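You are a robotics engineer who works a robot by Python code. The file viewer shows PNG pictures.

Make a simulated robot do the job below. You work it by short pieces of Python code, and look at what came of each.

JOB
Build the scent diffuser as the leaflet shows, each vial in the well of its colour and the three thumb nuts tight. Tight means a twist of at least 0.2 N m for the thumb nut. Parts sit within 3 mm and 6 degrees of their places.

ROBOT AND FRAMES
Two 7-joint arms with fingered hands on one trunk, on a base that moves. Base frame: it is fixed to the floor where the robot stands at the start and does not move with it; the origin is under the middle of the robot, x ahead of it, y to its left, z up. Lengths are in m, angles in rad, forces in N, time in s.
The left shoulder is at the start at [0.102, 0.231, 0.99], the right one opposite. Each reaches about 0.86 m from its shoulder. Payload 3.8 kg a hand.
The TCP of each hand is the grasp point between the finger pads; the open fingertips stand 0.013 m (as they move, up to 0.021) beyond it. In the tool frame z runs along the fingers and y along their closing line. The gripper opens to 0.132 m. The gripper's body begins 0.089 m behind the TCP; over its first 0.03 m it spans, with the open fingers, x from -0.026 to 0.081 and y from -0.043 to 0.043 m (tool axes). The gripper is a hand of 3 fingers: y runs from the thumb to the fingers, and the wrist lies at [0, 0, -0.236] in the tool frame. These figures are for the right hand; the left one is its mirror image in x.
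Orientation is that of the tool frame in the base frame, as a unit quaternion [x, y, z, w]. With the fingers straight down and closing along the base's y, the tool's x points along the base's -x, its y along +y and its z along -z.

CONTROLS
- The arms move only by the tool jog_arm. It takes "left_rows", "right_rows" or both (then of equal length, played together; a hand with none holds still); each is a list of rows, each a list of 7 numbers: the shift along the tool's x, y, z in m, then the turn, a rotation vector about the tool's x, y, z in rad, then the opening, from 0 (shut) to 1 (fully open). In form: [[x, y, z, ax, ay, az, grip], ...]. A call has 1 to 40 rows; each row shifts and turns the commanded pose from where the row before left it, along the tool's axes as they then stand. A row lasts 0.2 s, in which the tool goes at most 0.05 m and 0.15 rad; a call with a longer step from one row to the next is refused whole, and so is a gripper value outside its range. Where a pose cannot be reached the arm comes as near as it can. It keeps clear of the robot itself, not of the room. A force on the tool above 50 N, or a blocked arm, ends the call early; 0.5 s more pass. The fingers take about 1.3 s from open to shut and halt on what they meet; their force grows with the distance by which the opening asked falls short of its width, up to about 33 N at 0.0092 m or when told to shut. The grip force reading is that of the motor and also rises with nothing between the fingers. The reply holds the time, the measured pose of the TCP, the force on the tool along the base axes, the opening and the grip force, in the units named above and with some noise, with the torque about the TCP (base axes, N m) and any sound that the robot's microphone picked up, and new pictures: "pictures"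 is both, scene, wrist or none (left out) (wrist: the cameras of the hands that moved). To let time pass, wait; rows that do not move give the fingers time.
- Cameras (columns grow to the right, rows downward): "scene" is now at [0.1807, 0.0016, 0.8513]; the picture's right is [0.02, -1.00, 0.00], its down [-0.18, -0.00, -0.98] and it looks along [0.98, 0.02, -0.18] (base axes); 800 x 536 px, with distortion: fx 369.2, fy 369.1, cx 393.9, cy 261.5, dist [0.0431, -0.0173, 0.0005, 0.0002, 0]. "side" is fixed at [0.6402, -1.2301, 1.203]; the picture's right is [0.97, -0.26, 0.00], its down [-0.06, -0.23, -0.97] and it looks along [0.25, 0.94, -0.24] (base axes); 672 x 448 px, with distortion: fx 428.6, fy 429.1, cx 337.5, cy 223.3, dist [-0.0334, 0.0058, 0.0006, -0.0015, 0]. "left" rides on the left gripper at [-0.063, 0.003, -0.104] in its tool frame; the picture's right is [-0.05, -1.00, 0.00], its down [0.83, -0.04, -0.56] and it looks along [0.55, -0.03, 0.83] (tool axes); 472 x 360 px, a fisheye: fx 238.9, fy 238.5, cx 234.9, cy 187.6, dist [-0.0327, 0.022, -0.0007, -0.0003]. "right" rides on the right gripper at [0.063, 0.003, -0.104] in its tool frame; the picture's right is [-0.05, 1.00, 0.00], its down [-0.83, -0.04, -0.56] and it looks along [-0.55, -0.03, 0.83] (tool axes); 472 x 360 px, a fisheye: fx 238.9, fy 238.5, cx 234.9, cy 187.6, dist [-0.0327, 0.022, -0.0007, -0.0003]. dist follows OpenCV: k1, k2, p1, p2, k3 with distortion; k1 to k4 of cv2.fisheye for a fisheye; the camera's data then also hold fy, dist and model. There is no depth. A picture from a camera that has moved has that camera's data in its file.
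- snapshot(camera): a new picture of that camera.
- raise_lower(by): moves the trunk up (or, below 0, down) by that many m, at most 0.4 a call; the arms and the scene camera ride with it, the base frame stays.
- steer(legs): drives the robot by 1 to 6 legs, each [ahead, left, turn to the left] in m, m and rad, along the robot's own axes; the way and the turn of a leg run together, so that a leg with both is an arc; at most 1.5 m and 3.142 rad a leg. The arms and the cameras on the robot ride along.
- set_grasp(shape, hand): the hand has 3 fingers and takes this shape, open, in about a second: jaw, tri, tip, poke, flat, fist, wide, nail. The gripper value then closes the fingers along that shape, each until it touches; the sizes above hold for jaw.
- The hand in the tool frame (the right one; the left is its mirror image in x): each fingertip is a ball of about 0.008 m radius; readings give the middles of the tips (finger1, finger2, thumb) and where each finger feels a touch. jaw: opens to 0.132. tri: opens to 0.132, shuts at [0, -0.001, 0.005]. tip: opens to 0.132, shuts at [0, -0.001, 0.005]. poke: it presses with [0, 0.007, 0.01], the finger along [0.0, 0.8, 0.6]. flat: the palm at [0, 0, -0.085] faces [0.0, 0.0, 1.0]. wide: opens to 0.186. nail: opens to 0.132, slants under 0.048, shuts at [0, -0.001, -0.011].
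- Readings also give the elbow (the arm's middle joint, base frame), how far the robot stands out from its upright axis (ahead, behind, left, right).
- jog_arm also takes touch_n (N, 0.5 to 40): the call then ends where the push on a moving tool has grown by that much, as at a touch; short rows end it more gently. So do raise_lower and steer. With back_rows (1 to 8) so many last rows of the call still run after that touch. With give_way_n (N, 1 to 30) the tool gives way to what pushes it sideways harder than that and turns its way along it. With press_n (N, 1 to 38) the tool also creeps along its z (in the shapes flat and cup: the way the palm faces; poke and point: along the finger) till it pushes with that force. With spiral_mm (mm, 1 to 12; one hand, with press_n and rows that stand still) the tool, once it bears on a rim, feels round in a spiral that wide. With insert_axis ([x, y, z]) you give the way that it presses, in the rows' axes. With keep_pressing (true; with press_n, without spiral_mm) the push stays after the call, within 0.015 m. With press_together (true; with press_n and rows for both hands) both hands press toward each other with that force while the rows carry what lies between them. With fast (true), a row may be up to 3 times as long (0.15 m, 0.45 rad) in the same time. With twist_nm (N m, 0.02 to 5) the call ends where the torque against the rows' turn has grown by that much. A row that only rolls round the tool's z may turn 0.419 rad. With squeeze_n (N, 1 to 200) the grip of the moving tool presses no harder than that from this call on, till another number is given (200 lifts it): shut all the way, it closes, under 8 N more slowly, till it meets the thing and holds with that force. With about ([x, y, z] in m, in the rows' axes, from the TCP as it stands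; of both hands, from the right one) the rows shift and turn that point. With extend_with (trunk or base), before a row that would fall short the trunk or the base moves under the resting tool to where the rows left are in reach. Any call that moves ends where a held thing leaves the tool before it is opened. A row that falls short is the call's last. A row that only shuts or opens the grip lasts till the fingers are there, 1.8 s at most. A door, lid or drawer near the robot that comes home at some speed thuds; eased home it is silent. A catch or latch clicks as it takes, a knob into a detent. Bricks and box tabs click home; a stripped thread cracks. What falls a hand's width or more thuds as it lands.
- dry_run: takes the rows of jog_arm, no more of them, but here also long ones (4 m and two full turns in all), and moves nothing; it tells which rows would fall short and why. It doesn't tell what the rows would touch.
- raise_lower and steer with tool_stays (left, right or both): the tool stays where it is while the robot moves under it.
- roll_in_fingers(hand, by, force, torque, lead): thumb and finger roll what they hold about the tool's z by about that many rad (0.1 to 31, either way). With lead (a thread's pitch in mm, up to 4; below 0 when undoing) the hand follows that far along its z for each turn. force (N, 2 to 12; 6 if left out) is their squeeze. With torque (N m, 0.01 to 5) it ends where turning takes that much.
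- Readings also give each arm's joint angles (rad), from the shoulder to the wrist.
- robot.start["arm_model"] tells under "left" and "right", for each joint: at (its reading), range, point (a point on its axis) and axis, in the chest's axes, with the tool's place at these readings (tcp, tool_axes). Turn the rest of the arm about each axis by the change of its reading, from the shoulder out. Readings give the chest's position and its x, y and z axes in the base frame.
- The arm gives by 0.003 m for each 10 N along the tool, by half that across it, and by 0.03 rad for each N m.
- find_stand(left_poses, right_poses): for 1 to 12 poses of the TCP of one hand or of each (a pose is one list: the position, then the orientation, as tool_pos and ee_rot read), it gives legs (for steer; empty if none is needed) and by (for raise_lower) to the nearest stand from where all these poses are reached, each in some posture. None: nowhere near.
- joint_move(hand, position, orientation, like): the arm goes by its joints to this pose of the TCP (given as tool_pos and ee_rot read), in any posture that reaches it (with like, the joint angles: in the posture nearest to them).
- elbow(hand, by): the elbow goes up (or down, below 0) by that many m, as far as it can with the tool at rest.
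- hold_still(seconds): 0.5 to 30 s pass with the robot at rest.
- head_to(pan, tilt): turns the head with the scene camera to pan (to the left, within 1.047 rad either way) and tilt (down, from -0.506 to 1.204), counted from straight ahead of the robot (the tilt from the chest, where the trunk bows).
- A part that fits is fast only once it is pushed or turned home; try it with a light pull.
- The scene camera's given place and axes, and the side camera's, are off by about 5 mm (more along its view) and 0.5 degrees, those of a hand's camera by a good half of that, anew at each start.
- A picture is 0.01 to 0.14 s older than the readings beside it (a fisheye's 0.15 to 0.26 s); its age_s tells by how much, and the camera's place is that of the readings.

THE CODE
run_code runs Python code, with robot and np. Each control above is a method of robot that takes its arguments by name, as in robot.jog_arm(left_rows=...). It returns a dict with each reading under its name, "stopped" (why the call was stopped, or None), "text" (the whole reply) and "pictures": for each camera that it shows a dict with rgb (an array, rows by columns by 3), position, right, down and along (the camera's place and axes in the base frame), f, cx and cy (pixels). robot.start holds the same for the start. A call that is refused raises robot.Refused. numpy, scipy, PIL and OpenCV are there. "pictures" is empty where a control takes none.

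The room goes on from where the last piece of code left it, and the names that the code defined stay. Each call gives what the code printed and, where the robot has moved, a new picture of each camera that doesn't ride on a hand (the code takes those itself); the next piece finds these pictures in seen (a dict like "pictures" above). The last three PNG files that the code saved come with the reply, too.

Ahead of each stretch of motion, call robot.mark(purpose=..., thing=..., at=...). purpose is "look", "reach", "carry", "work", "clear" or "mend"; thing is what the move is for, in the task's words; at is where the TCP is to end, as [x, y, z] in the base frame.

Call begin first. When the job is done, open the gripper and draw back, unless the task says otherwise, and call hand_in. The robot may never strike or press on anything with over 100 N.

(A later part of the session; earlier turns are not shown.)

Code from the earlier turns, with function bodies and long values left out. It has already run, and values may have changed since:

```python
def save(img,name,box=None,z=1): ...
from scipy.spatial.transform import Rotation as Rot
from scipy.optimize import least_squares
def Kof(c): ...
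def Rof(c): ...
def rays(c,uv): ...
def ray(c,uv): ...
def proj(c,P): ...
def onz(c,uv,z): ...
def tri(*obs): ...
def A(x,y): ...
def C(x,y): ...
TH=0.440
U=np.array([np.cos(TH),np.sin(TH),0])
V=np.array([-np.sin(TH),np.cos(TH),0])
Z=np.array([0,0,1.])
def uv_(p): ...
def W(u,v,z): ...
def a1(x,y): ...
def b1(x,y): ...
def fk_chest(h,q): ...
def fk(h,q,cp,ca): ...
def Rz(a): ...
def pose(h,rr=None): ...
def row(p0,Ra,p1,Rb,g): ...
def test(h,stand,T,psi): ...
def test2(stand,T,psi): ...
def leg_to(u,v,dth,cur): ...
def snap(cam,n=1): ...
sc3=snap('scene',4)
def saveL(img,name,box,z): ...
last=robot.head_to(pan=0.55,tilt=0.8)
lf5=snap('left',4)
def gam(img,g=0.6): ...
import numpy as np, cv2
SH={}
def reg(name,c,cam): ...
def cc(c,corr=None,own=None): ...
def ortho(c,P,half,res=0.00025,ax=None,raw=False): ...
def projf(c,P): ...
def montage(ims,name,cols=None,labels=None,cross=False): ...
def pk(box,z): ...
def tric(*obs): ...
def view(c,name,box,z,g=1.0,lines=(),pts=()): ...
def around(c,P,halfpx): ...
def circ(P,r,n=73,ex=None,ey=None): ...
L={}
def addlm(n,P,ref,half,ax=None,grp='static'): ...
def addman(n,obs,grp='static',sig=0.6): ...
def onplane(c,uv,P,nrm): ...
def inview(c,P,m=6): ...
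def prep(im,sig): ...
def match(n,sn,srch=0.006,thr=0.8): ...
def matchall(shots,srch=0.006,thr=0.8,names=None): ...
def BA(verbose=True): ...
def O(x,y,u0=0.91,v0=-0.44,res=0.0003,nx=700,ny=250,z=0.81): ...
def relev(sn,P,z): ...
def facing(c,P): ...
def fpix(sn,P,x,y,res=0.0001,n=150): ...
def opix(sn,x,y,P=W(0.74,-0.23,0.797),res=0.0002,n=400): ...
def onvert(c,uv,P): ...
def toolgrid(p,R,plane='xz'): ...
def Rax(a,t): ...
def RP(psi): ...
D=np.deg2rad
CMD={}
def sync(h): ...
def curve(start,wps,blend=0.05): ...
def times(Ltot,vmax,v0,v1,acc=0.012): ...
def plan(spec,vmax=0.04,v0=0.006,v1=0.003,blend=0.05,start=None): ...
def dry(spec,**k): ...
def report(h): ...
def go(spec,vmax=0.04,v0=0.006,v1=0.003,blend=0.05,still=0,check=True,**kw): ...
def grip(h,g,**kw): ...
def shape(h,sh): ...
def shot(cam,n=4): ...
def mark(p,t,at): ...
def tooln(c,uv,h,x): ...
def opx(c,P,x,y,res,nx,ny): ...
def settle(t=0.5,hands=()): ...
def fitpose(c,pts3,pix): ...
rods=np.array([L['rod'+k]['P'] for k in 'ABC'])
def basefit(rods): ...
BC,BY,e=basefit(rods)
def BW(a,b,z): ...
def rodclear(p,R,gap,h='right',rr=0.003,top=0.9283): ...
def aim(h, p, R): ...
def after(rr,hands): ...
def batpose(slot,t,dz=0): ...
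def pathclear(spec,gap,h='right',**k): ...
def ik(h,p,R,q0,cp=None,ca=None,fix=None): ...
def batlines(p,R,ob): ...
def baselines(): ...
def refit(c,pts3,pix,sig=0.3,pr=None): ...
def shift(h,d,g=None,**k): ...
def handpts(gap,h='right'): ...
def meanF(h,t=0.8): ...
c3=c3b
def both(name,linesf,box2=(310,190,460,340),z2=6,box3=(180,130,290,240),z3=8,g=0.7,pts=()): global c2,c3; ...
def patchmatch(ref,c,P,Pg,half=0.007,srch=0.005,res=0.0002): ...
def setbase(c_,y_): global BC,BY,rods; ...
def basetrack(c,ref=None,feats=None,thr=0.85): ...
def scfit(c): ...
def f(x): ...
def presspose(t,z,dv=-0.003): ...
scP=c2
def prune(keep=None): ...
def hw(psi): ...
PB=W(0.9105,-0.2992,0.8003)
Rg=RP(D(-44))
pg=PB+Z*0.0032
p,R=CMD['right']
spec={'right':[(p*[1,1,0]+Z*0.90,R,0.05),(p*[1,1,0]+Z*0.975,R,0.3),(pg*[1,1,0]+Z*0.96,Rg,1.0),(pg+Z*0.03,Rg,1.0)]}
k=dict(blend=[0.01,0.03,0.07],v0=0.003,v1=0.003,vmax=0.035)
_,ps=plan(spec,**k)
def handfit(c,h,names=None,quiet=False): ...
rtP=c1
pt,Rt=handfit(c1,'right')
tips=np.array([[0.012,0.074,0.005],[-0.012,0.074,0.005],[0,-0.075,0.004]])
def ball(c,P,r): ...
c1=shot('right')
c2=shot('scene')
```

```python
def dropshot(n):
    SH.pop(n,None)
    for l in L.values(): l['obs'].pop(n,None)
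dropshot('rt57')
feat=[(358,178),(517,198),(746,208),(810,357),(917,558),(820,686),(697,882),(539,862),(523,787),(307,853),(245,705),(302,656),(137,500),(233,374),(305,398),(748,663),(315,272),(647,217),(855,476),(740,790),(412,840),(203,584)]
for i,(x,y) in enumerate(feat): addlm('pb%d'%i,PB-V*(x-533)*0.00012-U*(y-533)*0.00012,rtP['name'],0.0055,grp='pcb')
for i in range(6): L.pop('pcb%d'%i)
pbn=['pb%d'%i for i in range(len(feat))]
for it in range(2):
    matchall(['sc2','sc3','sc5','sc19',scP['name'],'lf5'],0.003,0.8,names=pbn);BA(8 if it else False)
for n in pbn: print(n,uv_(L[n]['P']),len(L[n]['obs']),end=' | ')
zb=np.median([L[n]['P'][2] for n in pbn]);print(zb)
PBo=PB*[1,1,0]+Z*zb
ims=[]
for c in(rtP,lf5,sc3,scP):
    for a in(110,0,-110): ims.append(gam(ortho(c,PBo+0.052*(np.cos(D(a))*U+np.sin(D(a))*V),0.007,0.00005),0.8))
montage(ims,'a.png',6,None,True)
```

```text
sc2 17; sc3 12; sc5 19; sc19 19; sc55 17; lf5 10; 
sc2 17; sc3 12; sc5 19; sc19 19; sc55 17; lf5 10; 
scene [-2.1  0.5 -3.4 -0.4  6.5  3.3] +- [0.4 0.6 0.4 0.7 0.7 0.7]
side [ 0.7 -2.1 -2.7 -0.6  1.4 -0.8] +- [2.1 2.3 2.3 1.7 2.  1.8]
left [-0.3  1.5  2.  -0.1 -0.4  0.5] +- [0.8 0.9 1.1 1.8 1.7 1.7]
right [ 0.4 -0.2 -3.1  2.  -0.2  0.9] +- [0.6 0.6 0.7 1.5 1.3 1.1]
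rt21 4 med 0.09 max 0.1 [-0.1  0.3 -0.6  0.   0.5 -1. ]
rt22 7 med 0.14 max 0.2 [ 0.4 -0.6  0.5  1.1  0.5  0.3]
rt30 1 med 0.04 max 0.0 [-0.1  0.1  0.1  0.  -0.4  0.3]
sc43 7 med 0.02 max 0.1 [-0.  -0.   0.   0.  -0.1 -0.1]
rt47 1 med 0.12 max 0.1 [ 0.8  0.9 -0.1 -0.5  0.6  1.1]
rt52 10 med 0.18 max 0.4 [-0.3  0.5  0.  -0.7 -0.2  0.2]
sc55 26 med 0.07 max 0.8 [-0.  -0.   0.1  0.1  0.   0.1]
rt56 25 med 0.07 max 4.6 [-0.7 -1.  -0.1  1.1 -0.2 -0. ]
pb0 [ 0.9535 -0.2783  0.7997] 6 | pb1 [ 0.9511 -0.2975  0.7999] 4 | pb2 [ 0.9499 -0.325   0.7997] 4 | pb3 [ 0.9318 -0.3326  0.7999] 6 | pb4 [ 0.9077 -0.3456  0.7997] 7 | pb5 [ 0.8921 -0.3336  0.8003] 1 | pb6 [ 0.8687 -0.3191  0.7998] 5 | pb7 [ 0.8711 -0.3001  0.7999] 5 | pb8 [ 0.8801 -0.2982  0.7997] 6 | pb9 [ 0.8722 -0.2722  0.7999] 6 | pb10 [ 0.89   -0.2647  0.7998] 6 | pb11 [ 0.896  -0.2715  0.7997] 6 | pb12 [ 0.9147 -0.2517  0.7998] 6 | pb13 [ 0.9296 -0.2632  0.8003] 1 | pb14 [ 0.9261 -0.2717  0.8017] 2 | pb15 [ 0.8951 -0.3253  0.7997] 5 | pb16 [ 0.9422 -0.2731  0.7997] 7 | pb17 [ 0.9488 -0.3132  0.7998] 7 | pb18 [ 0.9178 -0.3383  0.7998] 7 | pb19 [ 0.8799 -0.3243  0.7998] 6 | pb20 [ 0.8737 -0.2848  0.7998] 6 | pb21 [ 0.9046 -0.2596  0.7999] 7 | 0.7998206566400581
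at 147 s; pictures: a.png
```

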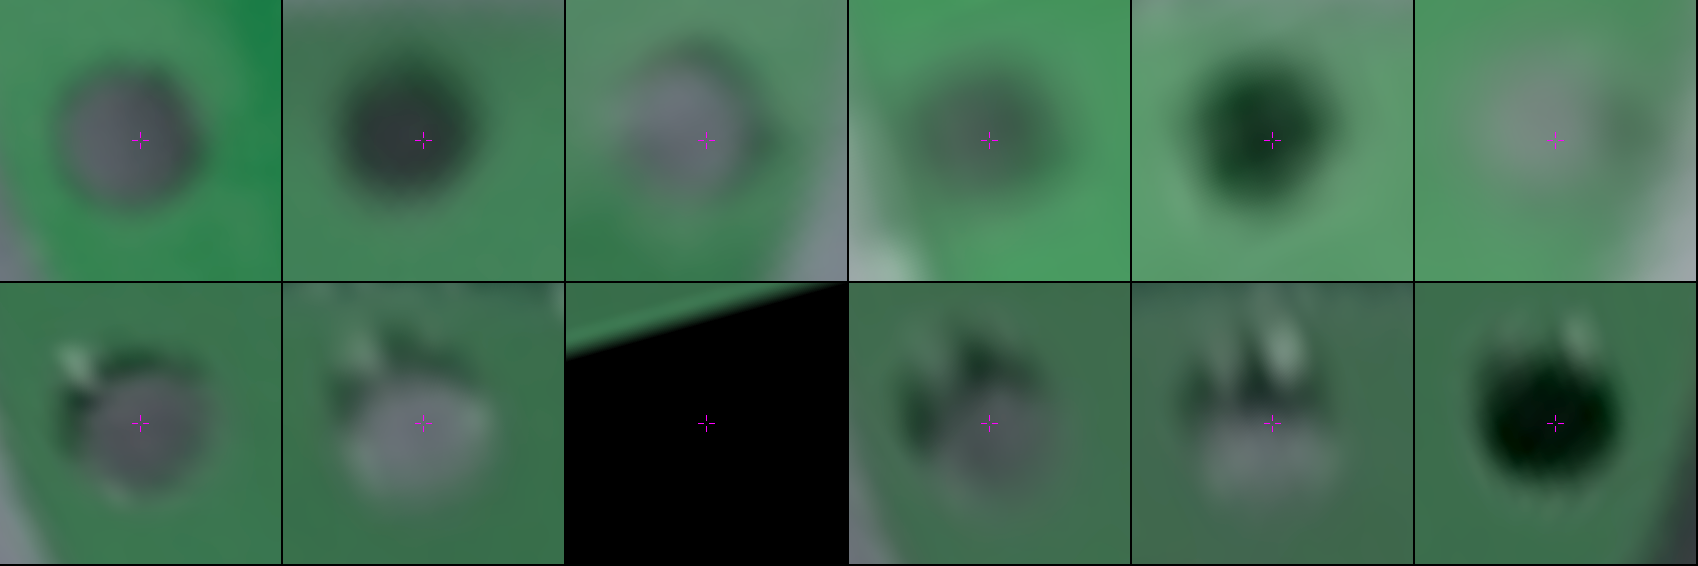

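```python
lib4=r'''
def mkobj(names,C0,R0_,refs):
    o=dict(C0=C0,R0=R0_,refs=refs,loc=[R0_.T@(L[n]['P']-C0) for n in names],half=[L[n]['half'] for n in names])
    return o
def objobs(o,c,C,R,srch=0.004,thr=0.8,ref=None):
    ref=ref or o['refs'][c['cam']];out=[]
    for l,hf in zip(o['loc'],o['half']):
        P=C+R@l
        if not inview(c,P): continue
        dv=P-c['position'];dist=np.linalg.norm(dv);px=dist/c['f'];se=abs(dv@R[:,2])/dist
        if se<0.2 or px>hf/2.5: continue
        res=hf/20;P0=o['C0']+o['R0']@l
        T=ortho(ref,P0,hf,res,(o['R0'][:,0],o['R0'][:,1])).astype(np.float32)
        T=cv2.GaussianBlur(T,(0,0),max(0.5,0.5*px/res/np.sqrt(se)*(1.3 if c['cam']=='right' else 1)))
        I=ortho(c,P,hf+srch,res,(R[:,0],R[:,1])).astype(np.float32)
        M=cv2.matchTemplate(I,T,cv2.TM_CCOEFF_NORMED);y,x=np.unravel_index(M.argmax(),M.shape)
        if M.max()<thr or x in(0,M.shape[1]-1) or y in(0,M.shape[0]-1): continue
        dx=(M[y,x-1]-M[y,x+1])/(2*(M[y,x-1]-2*M[y,x]+M[y,x+1]));dy=(M[y-1,x]-M[y+1,x])/(2*(M[y-1,x]-2*M[y,x]+M[y+1,x]))
        out.append((l,projf(cc(c),P+R[:,0]*(x+dx-(M.shape[1]-1)/2)*res+R[:,1]*(y+dy-(M.shape[0]-1)/2)*res)[0]))
    return out
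def track(o,cams,C,R,thr=0.78,srch=(0.005,0.002,0.0015),quiet=False):
    for sr in srch:
        obs=[(c,objobs(o,c,C,R,sr,thr)) for c in cams];obs=[(cc(c),np.array([a for a,b in ob]),np.array([b for a,b in ob])) for c,ob in obs if ob]
        def f(x):
            Rn=Rot.from_rotvec(x[3:]).as_matrix()@R
            return np.concatenate([(projf(k,C+x[:3]+l@Rn.T)-uv).ravel() for k,l,uv in obs]+[x[:3]/0.03,x[3:]/0.3])
        r_=least_squares(f,np.zeros(6),x_scale=[.001]*3+[.01]*3,loss='cauchy',f_scale=0.3)
        C=C+r_.x[:3];R=Rot.from_rotvec(r_.x[3:]).as_matrix()@R
    if not quiet: print([len(x[1]) for x in obs],'med res',np.median(np.abs(r_.fun[:-6])).round(2),'C',uv_(C),'rot deg (u,v,z)',np.rad2deg(uv_(Rot.from_matrix(R@Rz(TH).T).as_rotvec())).round(2))
    return C,R
'''
exec(lib4)
good=[n for n in pbn if len(L[n]['obs'])>=4]
PCB=mkobj(good,PBo+W(0.0003,0.0005,0),Rz(TH+D(0.25)),{'right':rtP,'scene':rtP,'left':rtP})
for n in pbn: L[n]['live']=False
c1['own']=np.zeros(6)
Cb,Rb=track(PCB,[c2],PCB['C0'],PCB['R0']);Ch,Rh=track(PCB,[c1],PCB['C0'],PCB['R0'])
settle(1.0,['right'])
c2=shot('scene');track(PCB,[c2],Cb,Rb);
```

```text
[11] med res 0.05 C [ 0.9106 -0.2984  0.8004] rot deg (u,v,z) [ 0.01 -0.2  -0.28]
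[19] med res 0.05 C [ 0.9105 -0.299   0.7996] rot deg (u,v,z) [-0.13  0.01 -0.53]
  * right_touch : [[0.0107, 0.0575, 0.0035], [-0.0113, 0.0567, 0.0027], [0.0004, -0.0587, 0.0029]]
right uv [ 0.9111 -0.2981  0.8021] err mm [1.2 0.6 0.1] mrad [ 4. -1. -4.] gap 0.1113 gf 9.2 F [-0.3  0.  -0.4] T [-0.02 -0.06 -0.02] q [1.67, 0.321, -1.625, 1.187, 1.613, -1.204, 0.67]
[10] med res 0.06 C [ 0.9114 -0.2979  0.8   ] rot deg (u,v,z) [ 0.37 -0.12 -0.2 ]
at 153 s; pictures: scene, side
```

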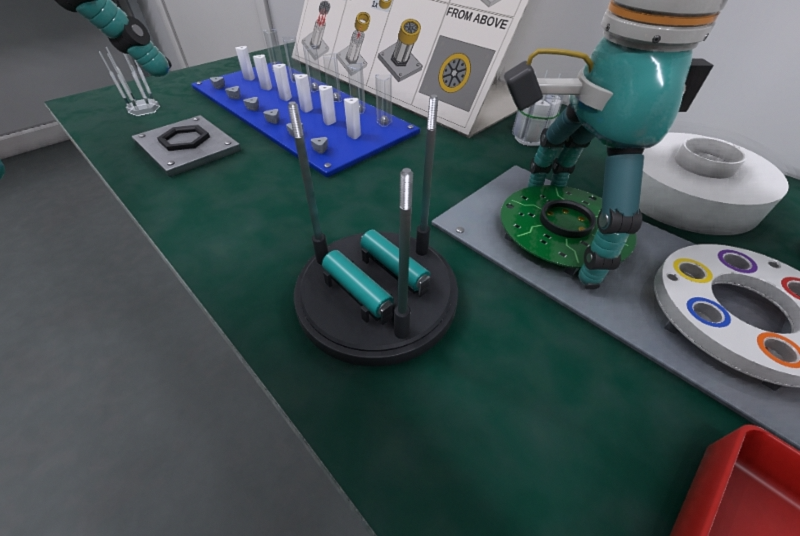

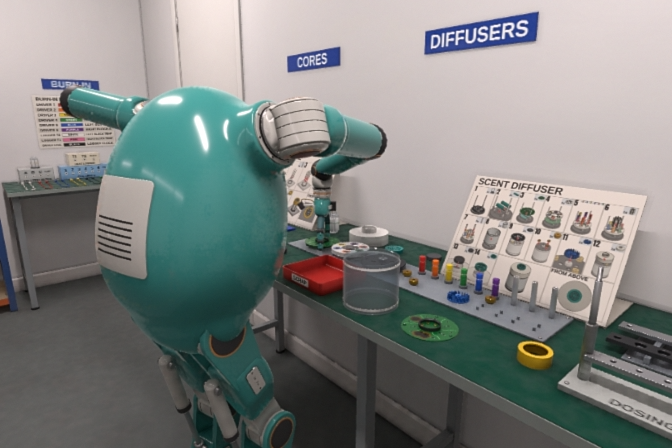

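```python
p,R=CMD['right'];Ob=R.T@(Cb-p);ORb=R.T@Rb
def toolfor(C,Rt,Ob,ORb):
    R=Rt@ORb.T;return C-R@Ob,R
pt,Rt=toolfor(BC+Z*0.939,Rz(TH+BY),Ob,ORb)
spec={'right':[(p+Z*0.06,R,0),(p+W(-0.02,0.008,0.18),R,0),(pt*[1,1,0]+Z*0.985,Rt,0),(pt,Rt,0)]}
k=dict(blend=[0.03,0.05,0.025],v0=0.002,v1=0.002,vmax=0.03)
_,ps=plan(spec,**k);print([(round(np.linalg.norm((a-rods[1])[:2]),3),round(a[2],3)) for a,b,g in ps['right']])
mark('carry','circuit board',BC+Z*0.829)
go(spec,still=2,**k)
c1=shot('right');c2=shot('scene',6);c3b=shot('left');c3b['own']=c3['own'].copy();c3=c3b
p,R=CMD['right']
Ch,Rh=track(PCB,[c1],p+R@Ob,R@ORb)
Cb,Rb=track(PCB,[c2],p+R@Ob,R@ORb)
def holes(C,R): return np.array([C+R@[0.052*np.cos(a),0.052*np.sin(a),0] for a in D(np.array([110,0,-110]))])
view(c2,'a.png',(230,0,560,260),4.5,0.7,lines=[circ(Cb,0.0587,ex=Rb[:,0],ey=Rb[:,1])],pts=list(rods)+list(holes(Cb,Rb)));view(c1,'b.png',(60,20,420,280),3.5,0.8);
```

```text
[(np.float64(0.14), np.float64(0.802)), (np.float64(0.14), np.float64(0.809)), (np.float64(0.14), np.float64(0.828)), (np.float64(0.139), np.float64(0.855)), (np.float64(0.136), np.float64(0.884)), (np.float64(0.131), np.float64(0.912)), (np.float64(0.126), np.float64(0.94)), (np.float64(0.116), np.float64(0.962)), (np.float64(0.099), np.float64(0.976)), (np.float64(0.076), np.float64(0.983)), (np.float64(0.049), np.float64(0.983)), (np.float64(0.024), np.float64(0.984)), (np.float64(0.021), np.float64(0.984)), (np.float64(0.043), np.float64(0.983)), (np.float64(0.052), np.float64(0.966)), (np.float64(0.053), np.float64(0.948)), (np.float64(0.053), np.float64(0.941))]
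  * right_touch : [[0.0109, 0.0577, 0.0026], [-0.0113, 0.057, 0.003], [0.0012, -0.0586, 0.0034]]
right uv [ 0.7371 -0.231   0.9401] err mm [ 2.7  0.2 -0.5] mrad [ 5.  3. -2.] gap 0.1113 gf 9.0 F [-1.7 -0.4 -1.2] T [ 0.01 -0.02  0.03] q [1.993, 0.204, -1.494, 1.522, 1.768, -1.337, 1.176]
[18] med res 0.06 C [ 0.7372 -0.2316  0.9387] rot deg (u,v,z) [ 0.25  0.44 -1.52]
[9] med res 0.09 C [ 0.7366 -0.2298  0.9389] rot deg (u,v,z) [ 0.17  0.26 -1.48]
at 160 s; pictures: scene, side, a.png, b.png
```

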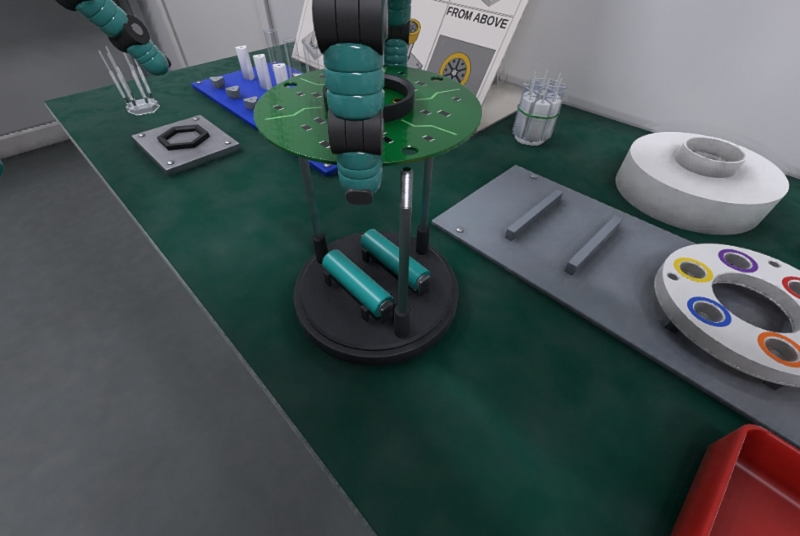

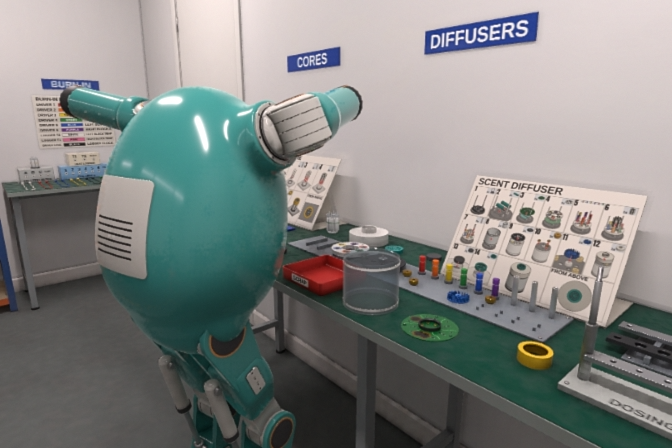

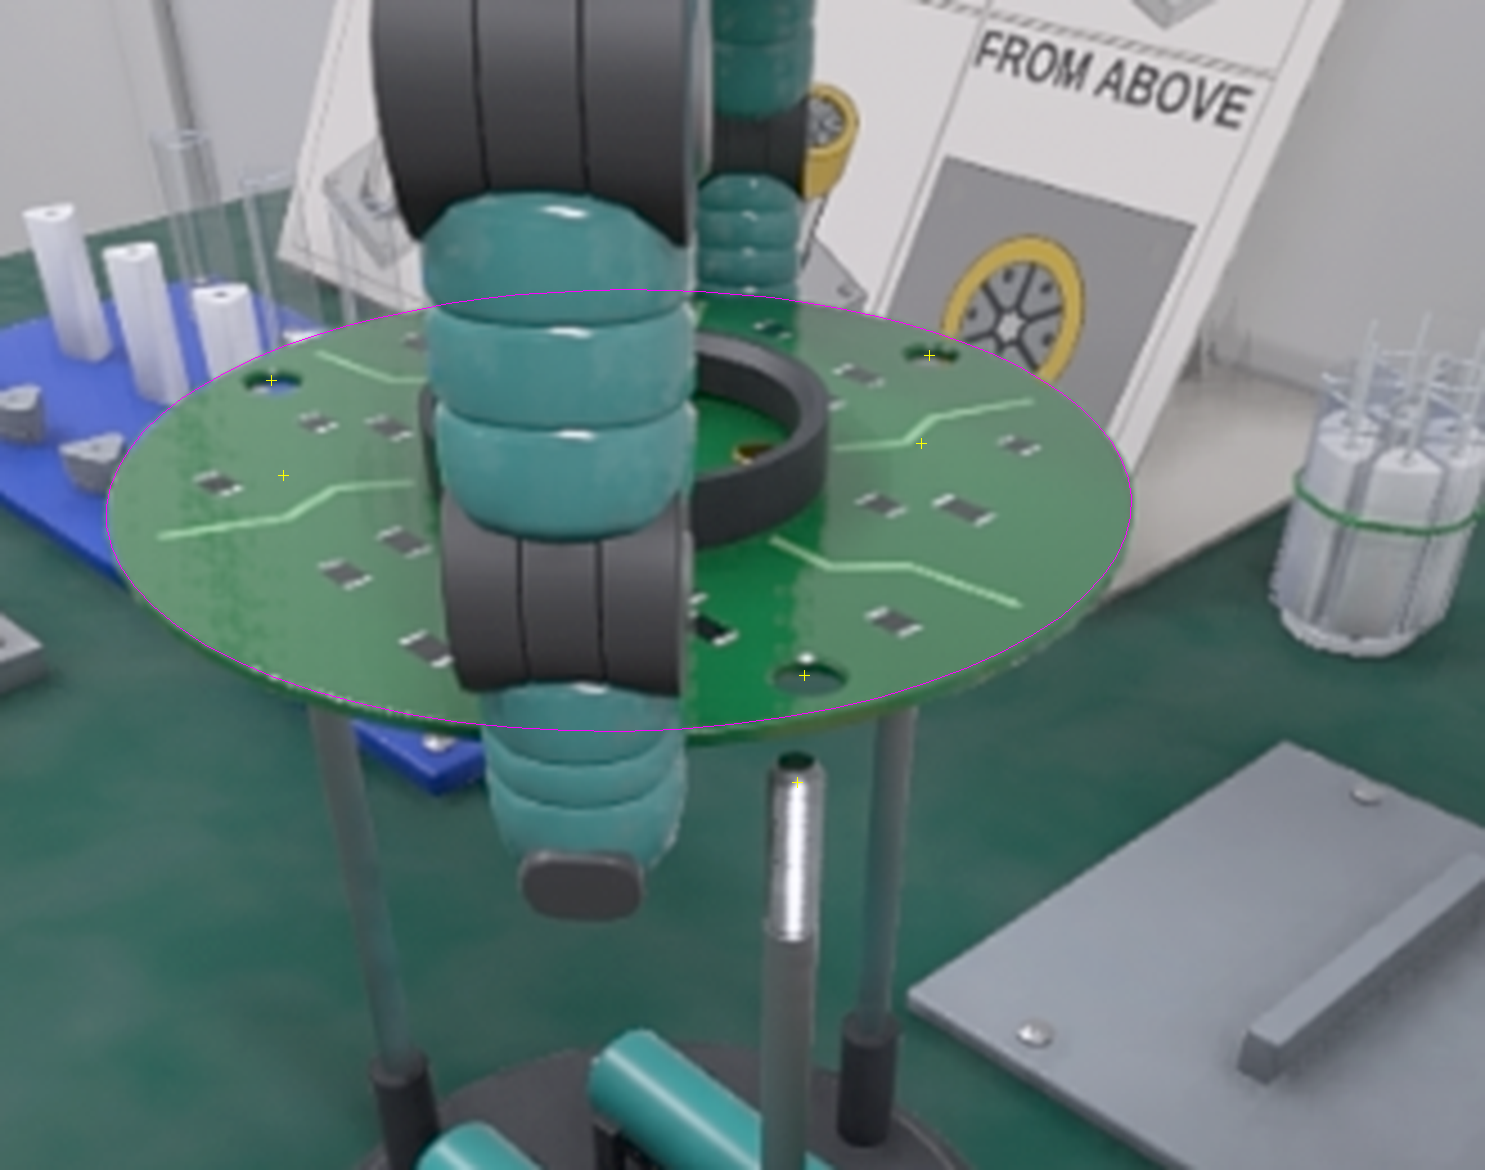

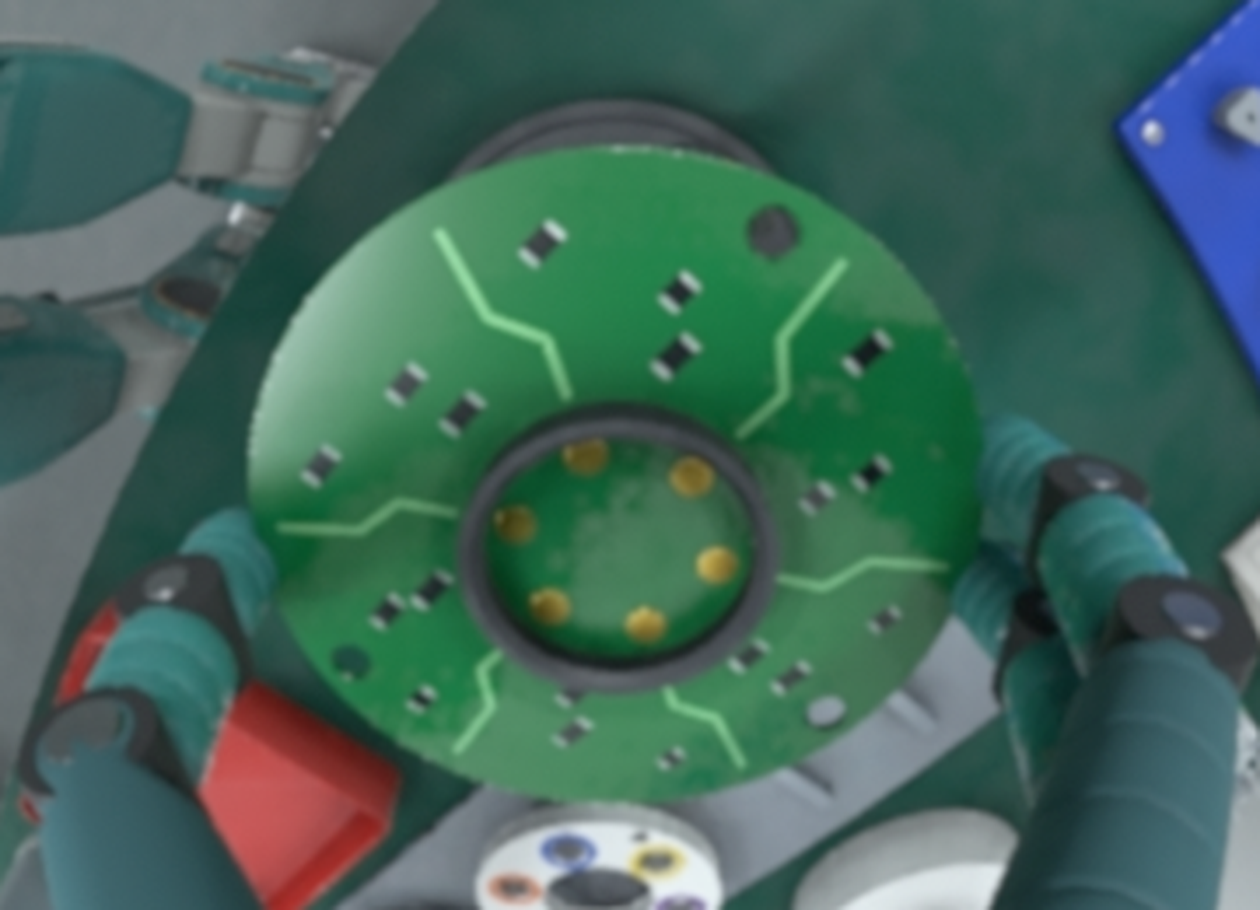

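```python
lowfe=[[0.052*np.cos(a),0.052*np.sin(a),z] for a in D(np.array([110,0,-110])) for z in(0.8235,0.801)]+[[0.052*np.cos(D(-110)),0.052*np.sin(D(-110)),z] for z in(0.9255,0.912)]
bc_,by_=basetrack(c2,feats=lowfe,thr=0.8)
def rodlines(z0=0.83,z1=0.93,c=None,r=0.003):
    Ls=[]
    for P in rods:
        ex,_=facing(c,P)
        for s_ in(-1,1): Ls.append((np.array([P*[1,1,0]+Z*z+ex*r*s_ for z in np.linspace(z0,z1,8)]),(0,255,255)))
    return Ls
view(c3,'a.png',(165,200,300,310),10,0.8,lines=[circ(Cb,0.0587,ex=Rb[:,0],ey=Rb[:,1])]+rodlines(c=c3),pts=list(holes(Cb,Rb)))
view(c2,'b.png',(270,60,460,260),7,0.7,lines=rodlines(c=c2,z1=0.939),pts=list(holes(Cb,Rb)));
```

```text
base 6 [ 0.7349 -0.2307  0.    ] -1.37 res [-0.1  0.2  0.1  0.1 -0.   0.1  0.2  0.1 -0.1 -2.3  0.  -0.1]
at 160 s; pictures: a.png, b.png
```

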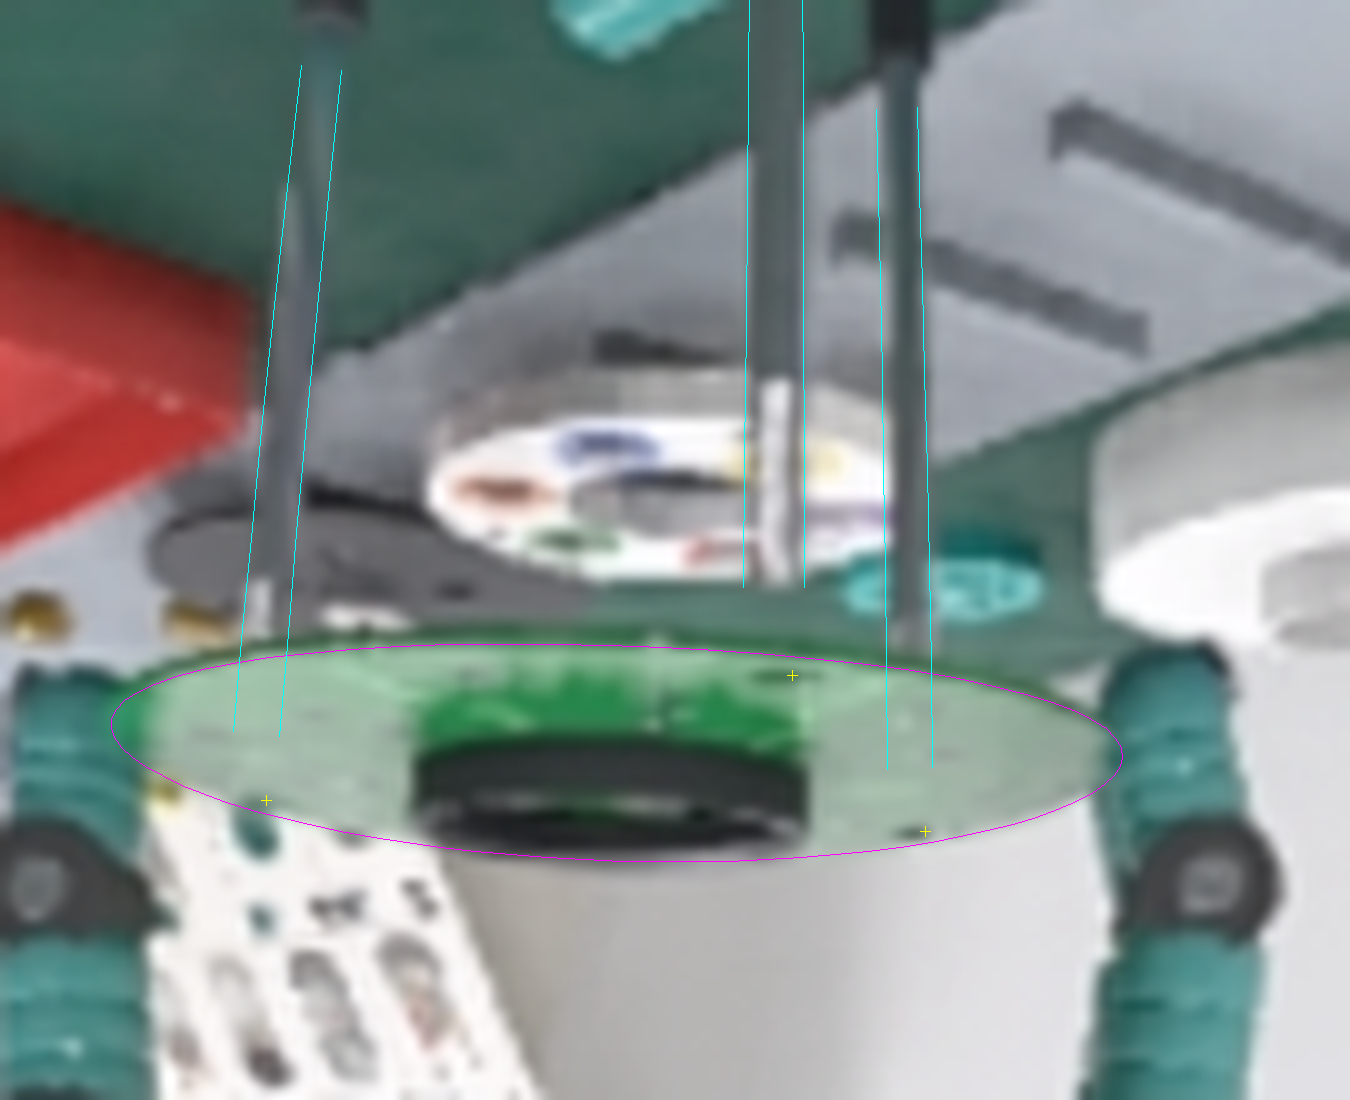

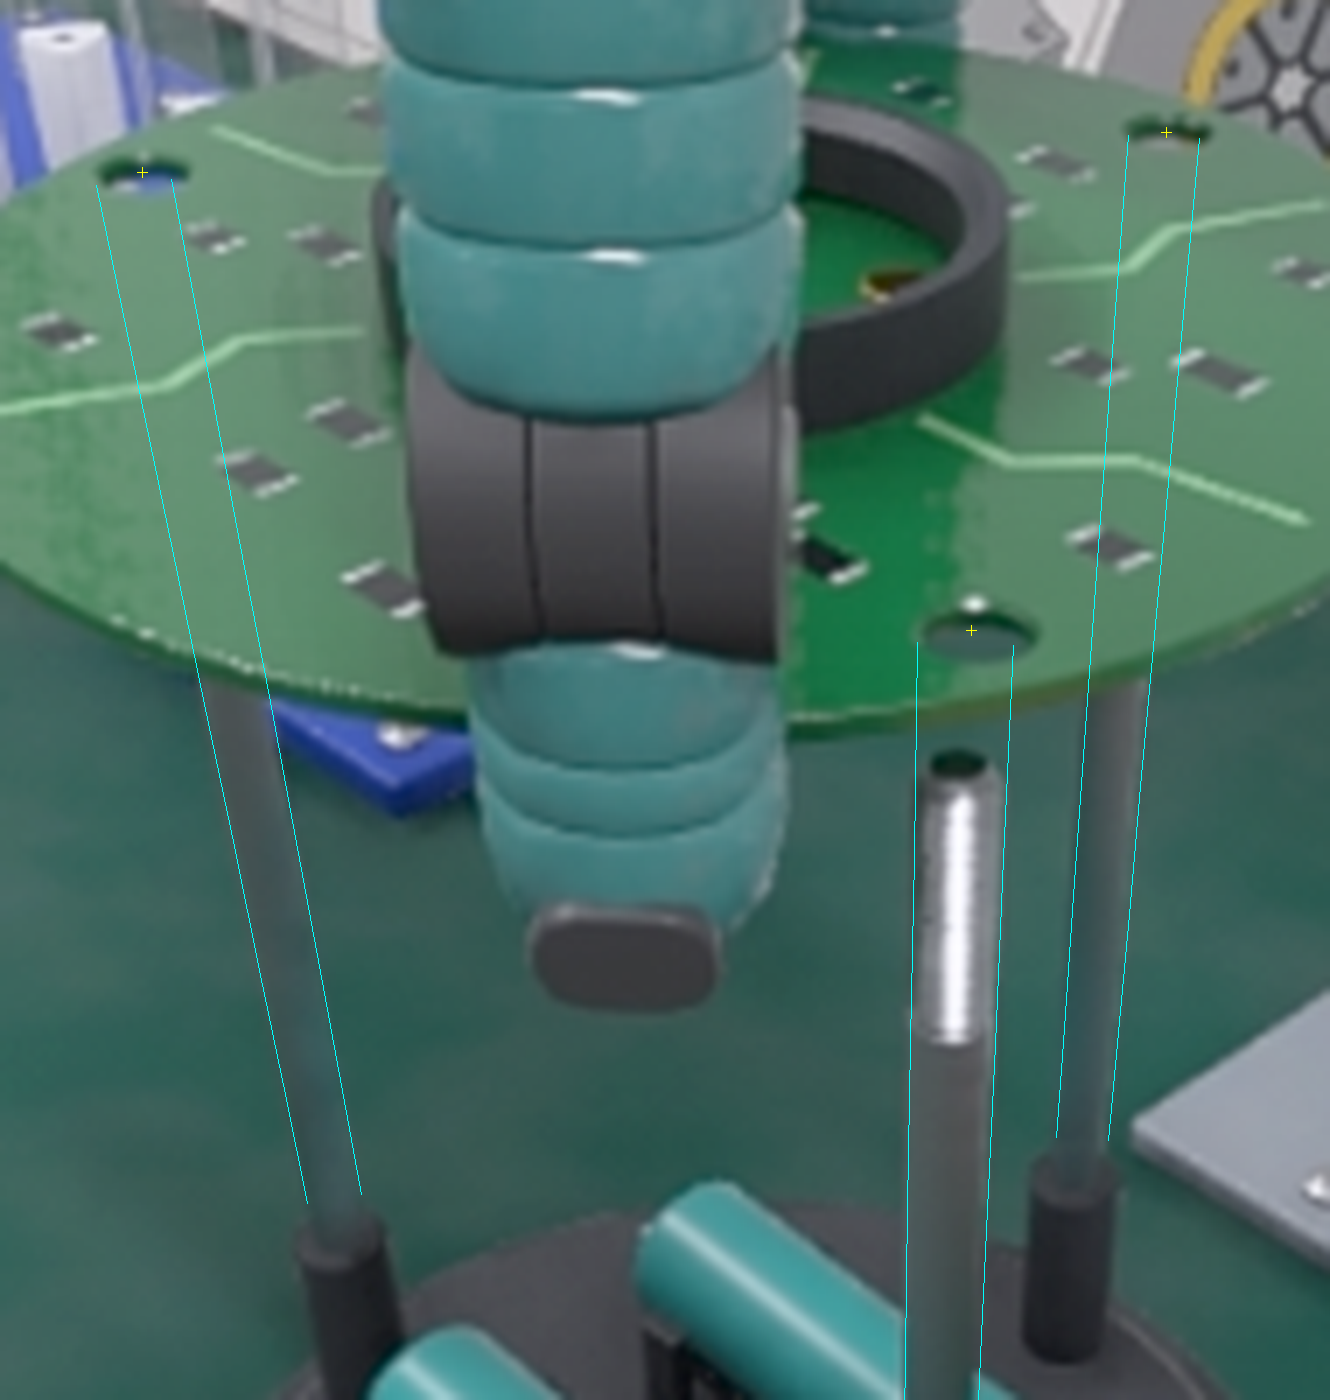

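```python
p,R=CMD['right'];d=W(-0.0013,-0.0005,0)
go({'right':[(p+d-Z*0.003,R,0),(p+d-Z*0.02,R,0)]},vmax=0.003,v0=0.002,v1=0.003,blend=0.001,touch_n=3,still=2)
c2=shot('scene');c3b=shot('left');c3b['own']=c3['own'].copy();c3=c3b;c1=shot('right')
Cb,Rb=track(PCB,[c2],Cb+d-Z*0.02,Rb)
view(c2,'a.png',(250,70,490,240),6,0.7);view(c1,'b.png',(60,20,420,280),3.5,0.8);
```

```text
* right_touch : [[0.0107, 0.058, 0.0036], [-0.0108, 0.058, 0.0031], [0.0006, -0.0578, 0.0033]]
right uv [ 0.7357 -0.2327  0.9208] err mm [ 2.6 -1.1  0.2] mrad [ 5.  3. -2.] gap 0.1113 gf 9.1 F [0.3 0.4 0.2] T [ 0.   -0.02  0.  ] q [1.967, 0.188, -1.536, 1.522, 1.749, -1.293, 1.183]
[9] med res 0.06 C [ 0.7346 -0.2309  0.9189] rot deg (u,v,z) [ 1.01  0.93 -1.55]
at 169 s; pictures: scene, side, a.png, b.png
```

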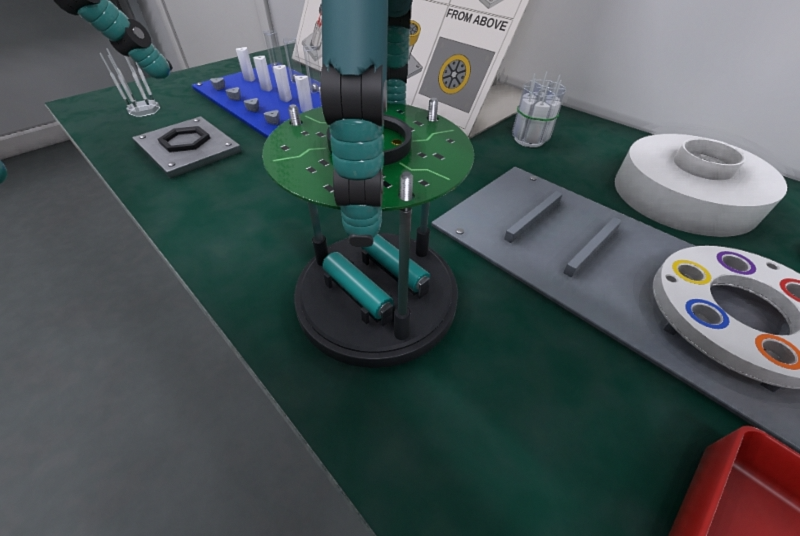

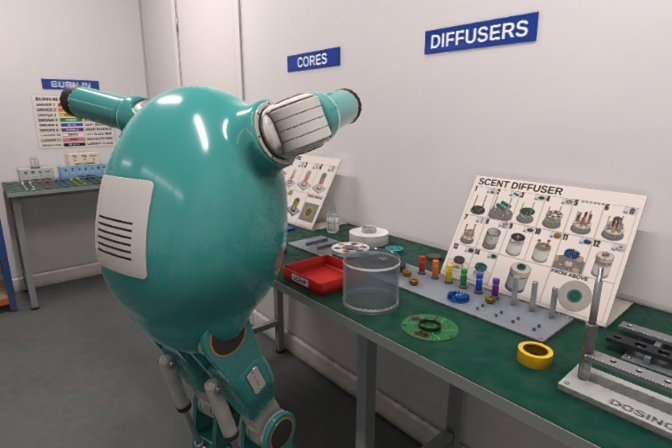

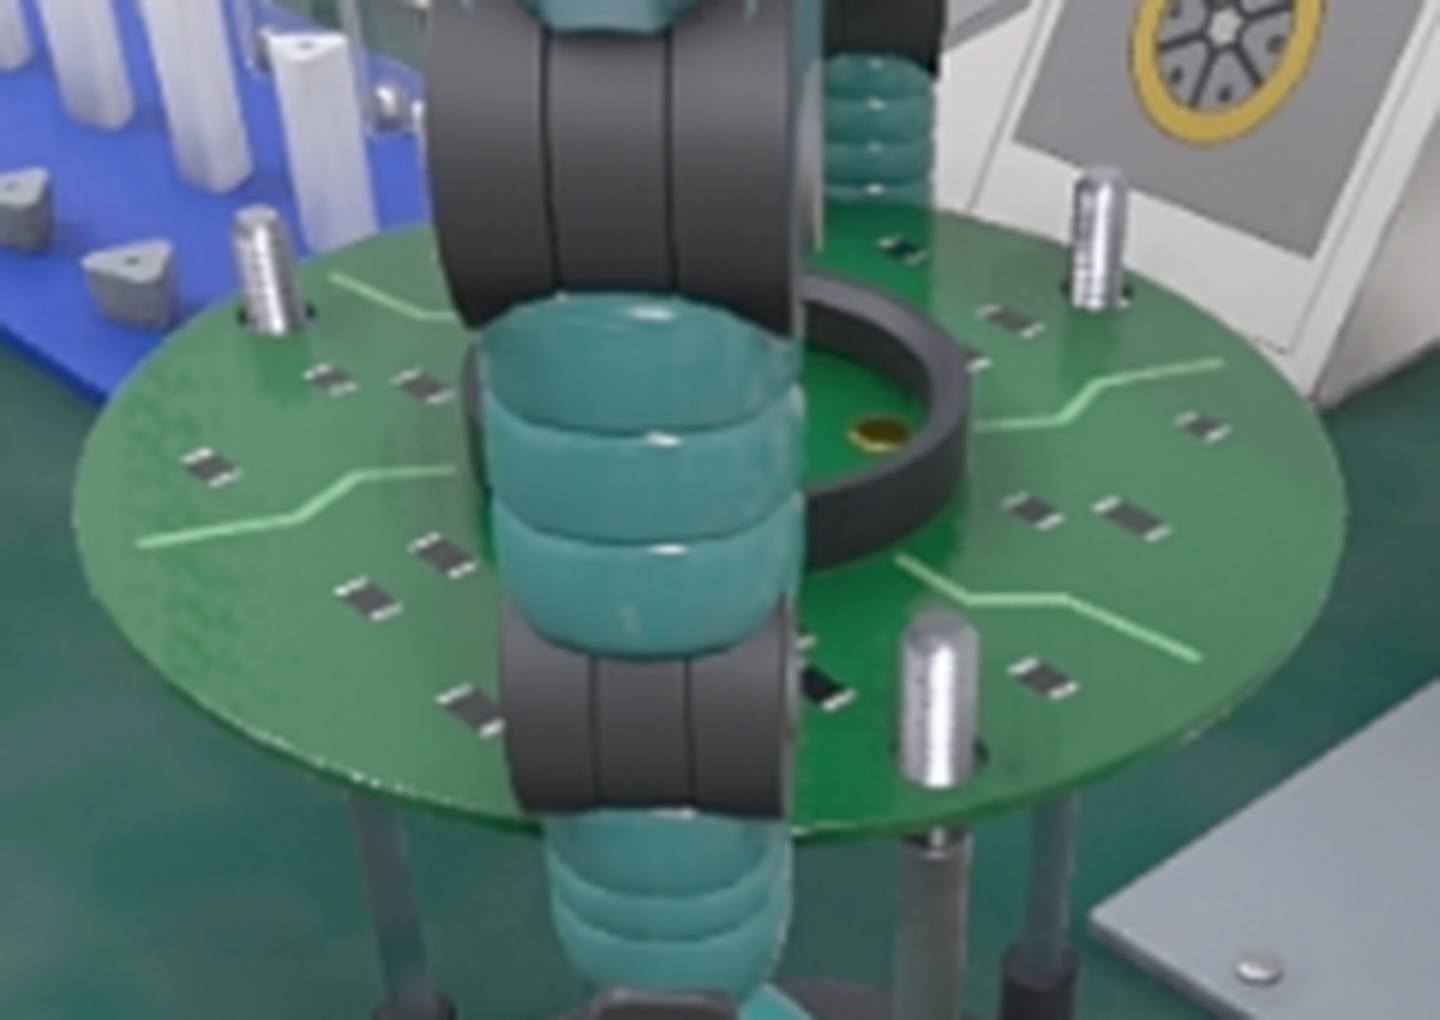

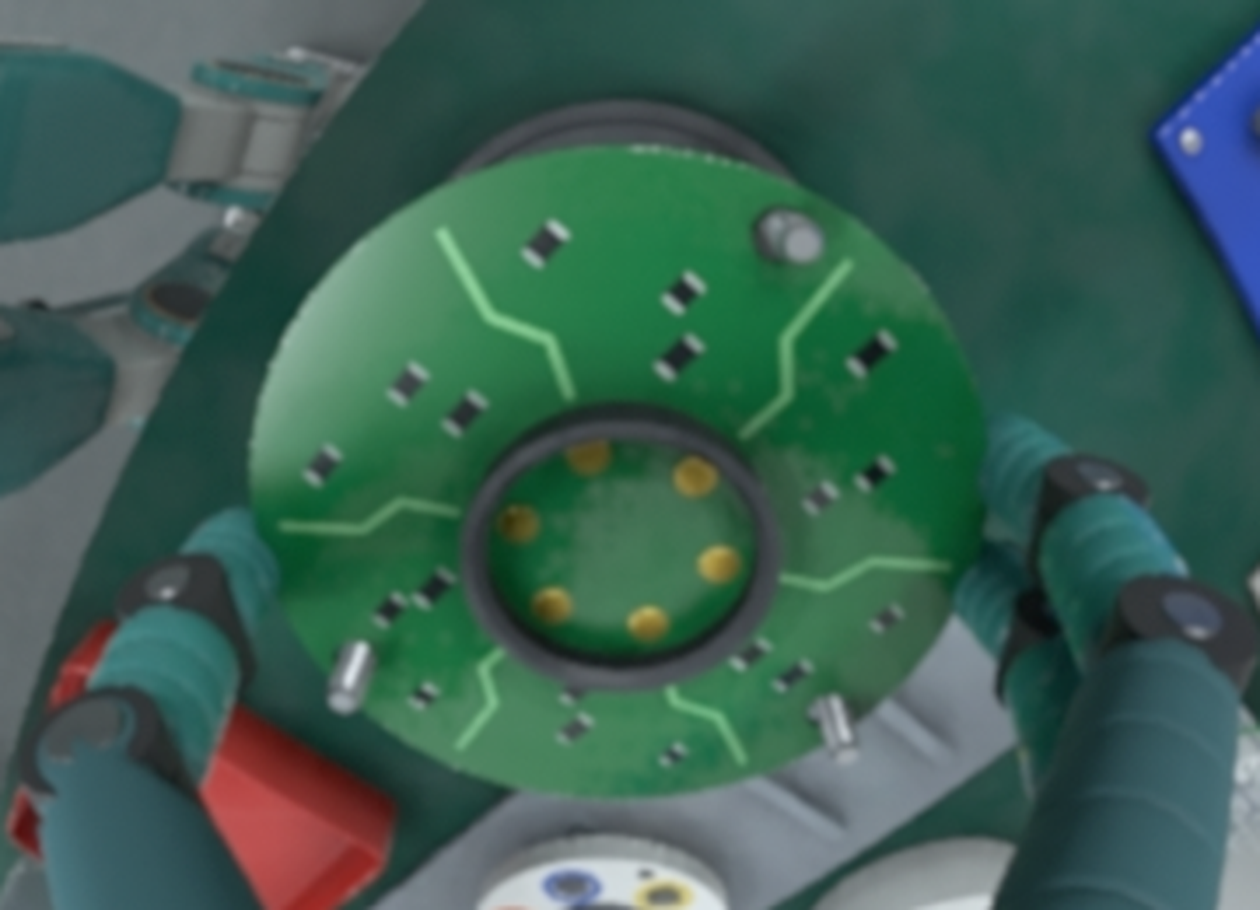

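```python
p,R=CMD['right']
go({'right':[(p-Z*0.096+W(0.0003,0.0002,0),R,0)]},vmax=0.005,v0=0.003,v1=0.001,touch_n=3.5)
meanF('right',0.5)
c2=shot('scene');c3b=shot('left');c3b['own']=c3['own'].copy();c3=c3b;c1=shot('right')
Cb,Rb=track(PCB,[c2],Cb*[1,1,0]+Z*(pose('right')[0][2]-0.002),Rb)
view(c2,'a.png',(270,100,490,370),4,0.7);view(c1,'b.png',(0,0,472,360),2.5,0.8);
```

```text
* right_touch : [[0.0105, 0.0579, 0.0016], [-0.0108, 0.0572, 0.0032], [0.0009, -0.0581, 0.0025]]
right uv [ 0.7347 -0.2321  0.8261] err mm [ 1.4 -0.6  1.5] mrad [ 5.  3. -2.] gap 0.1116 gf 9.3 F [0.9 0.8 2.6] T [0.01 0.   0.03] q [1.833, 0.098, -1.667, 1.442, 1.627, -1.173, 1.183]
  * right_touch : [[0.0112, 0.0579, 0.0024], [-0.0109, 0.0583, 0.0012], [0.0007, -0.0571, 0.0024]]
right uv [ 0.7347 -0.2321  0.8261] err mm [ 1.4 -0.6  1.5] mrad [ 5.  3. -2.] gap 0.1116 gf 9.0 F [ 0.4 -0.2  2.7] T [-0.03  0.01 -0.04] q [1.833, 0.098, -1.665, 1.442, 1.627, -1.173, 1.183]
[('right_mean force', array([0.49, 0.28, 2.54]))]
[11] med res 0.06 C [ 0.7346 -0.2304  0.8254] rot deg (u,v,z) [ 0.04  0.16 -1.39]
at 182 s; pictures: scene, side, a.png, b.png
```

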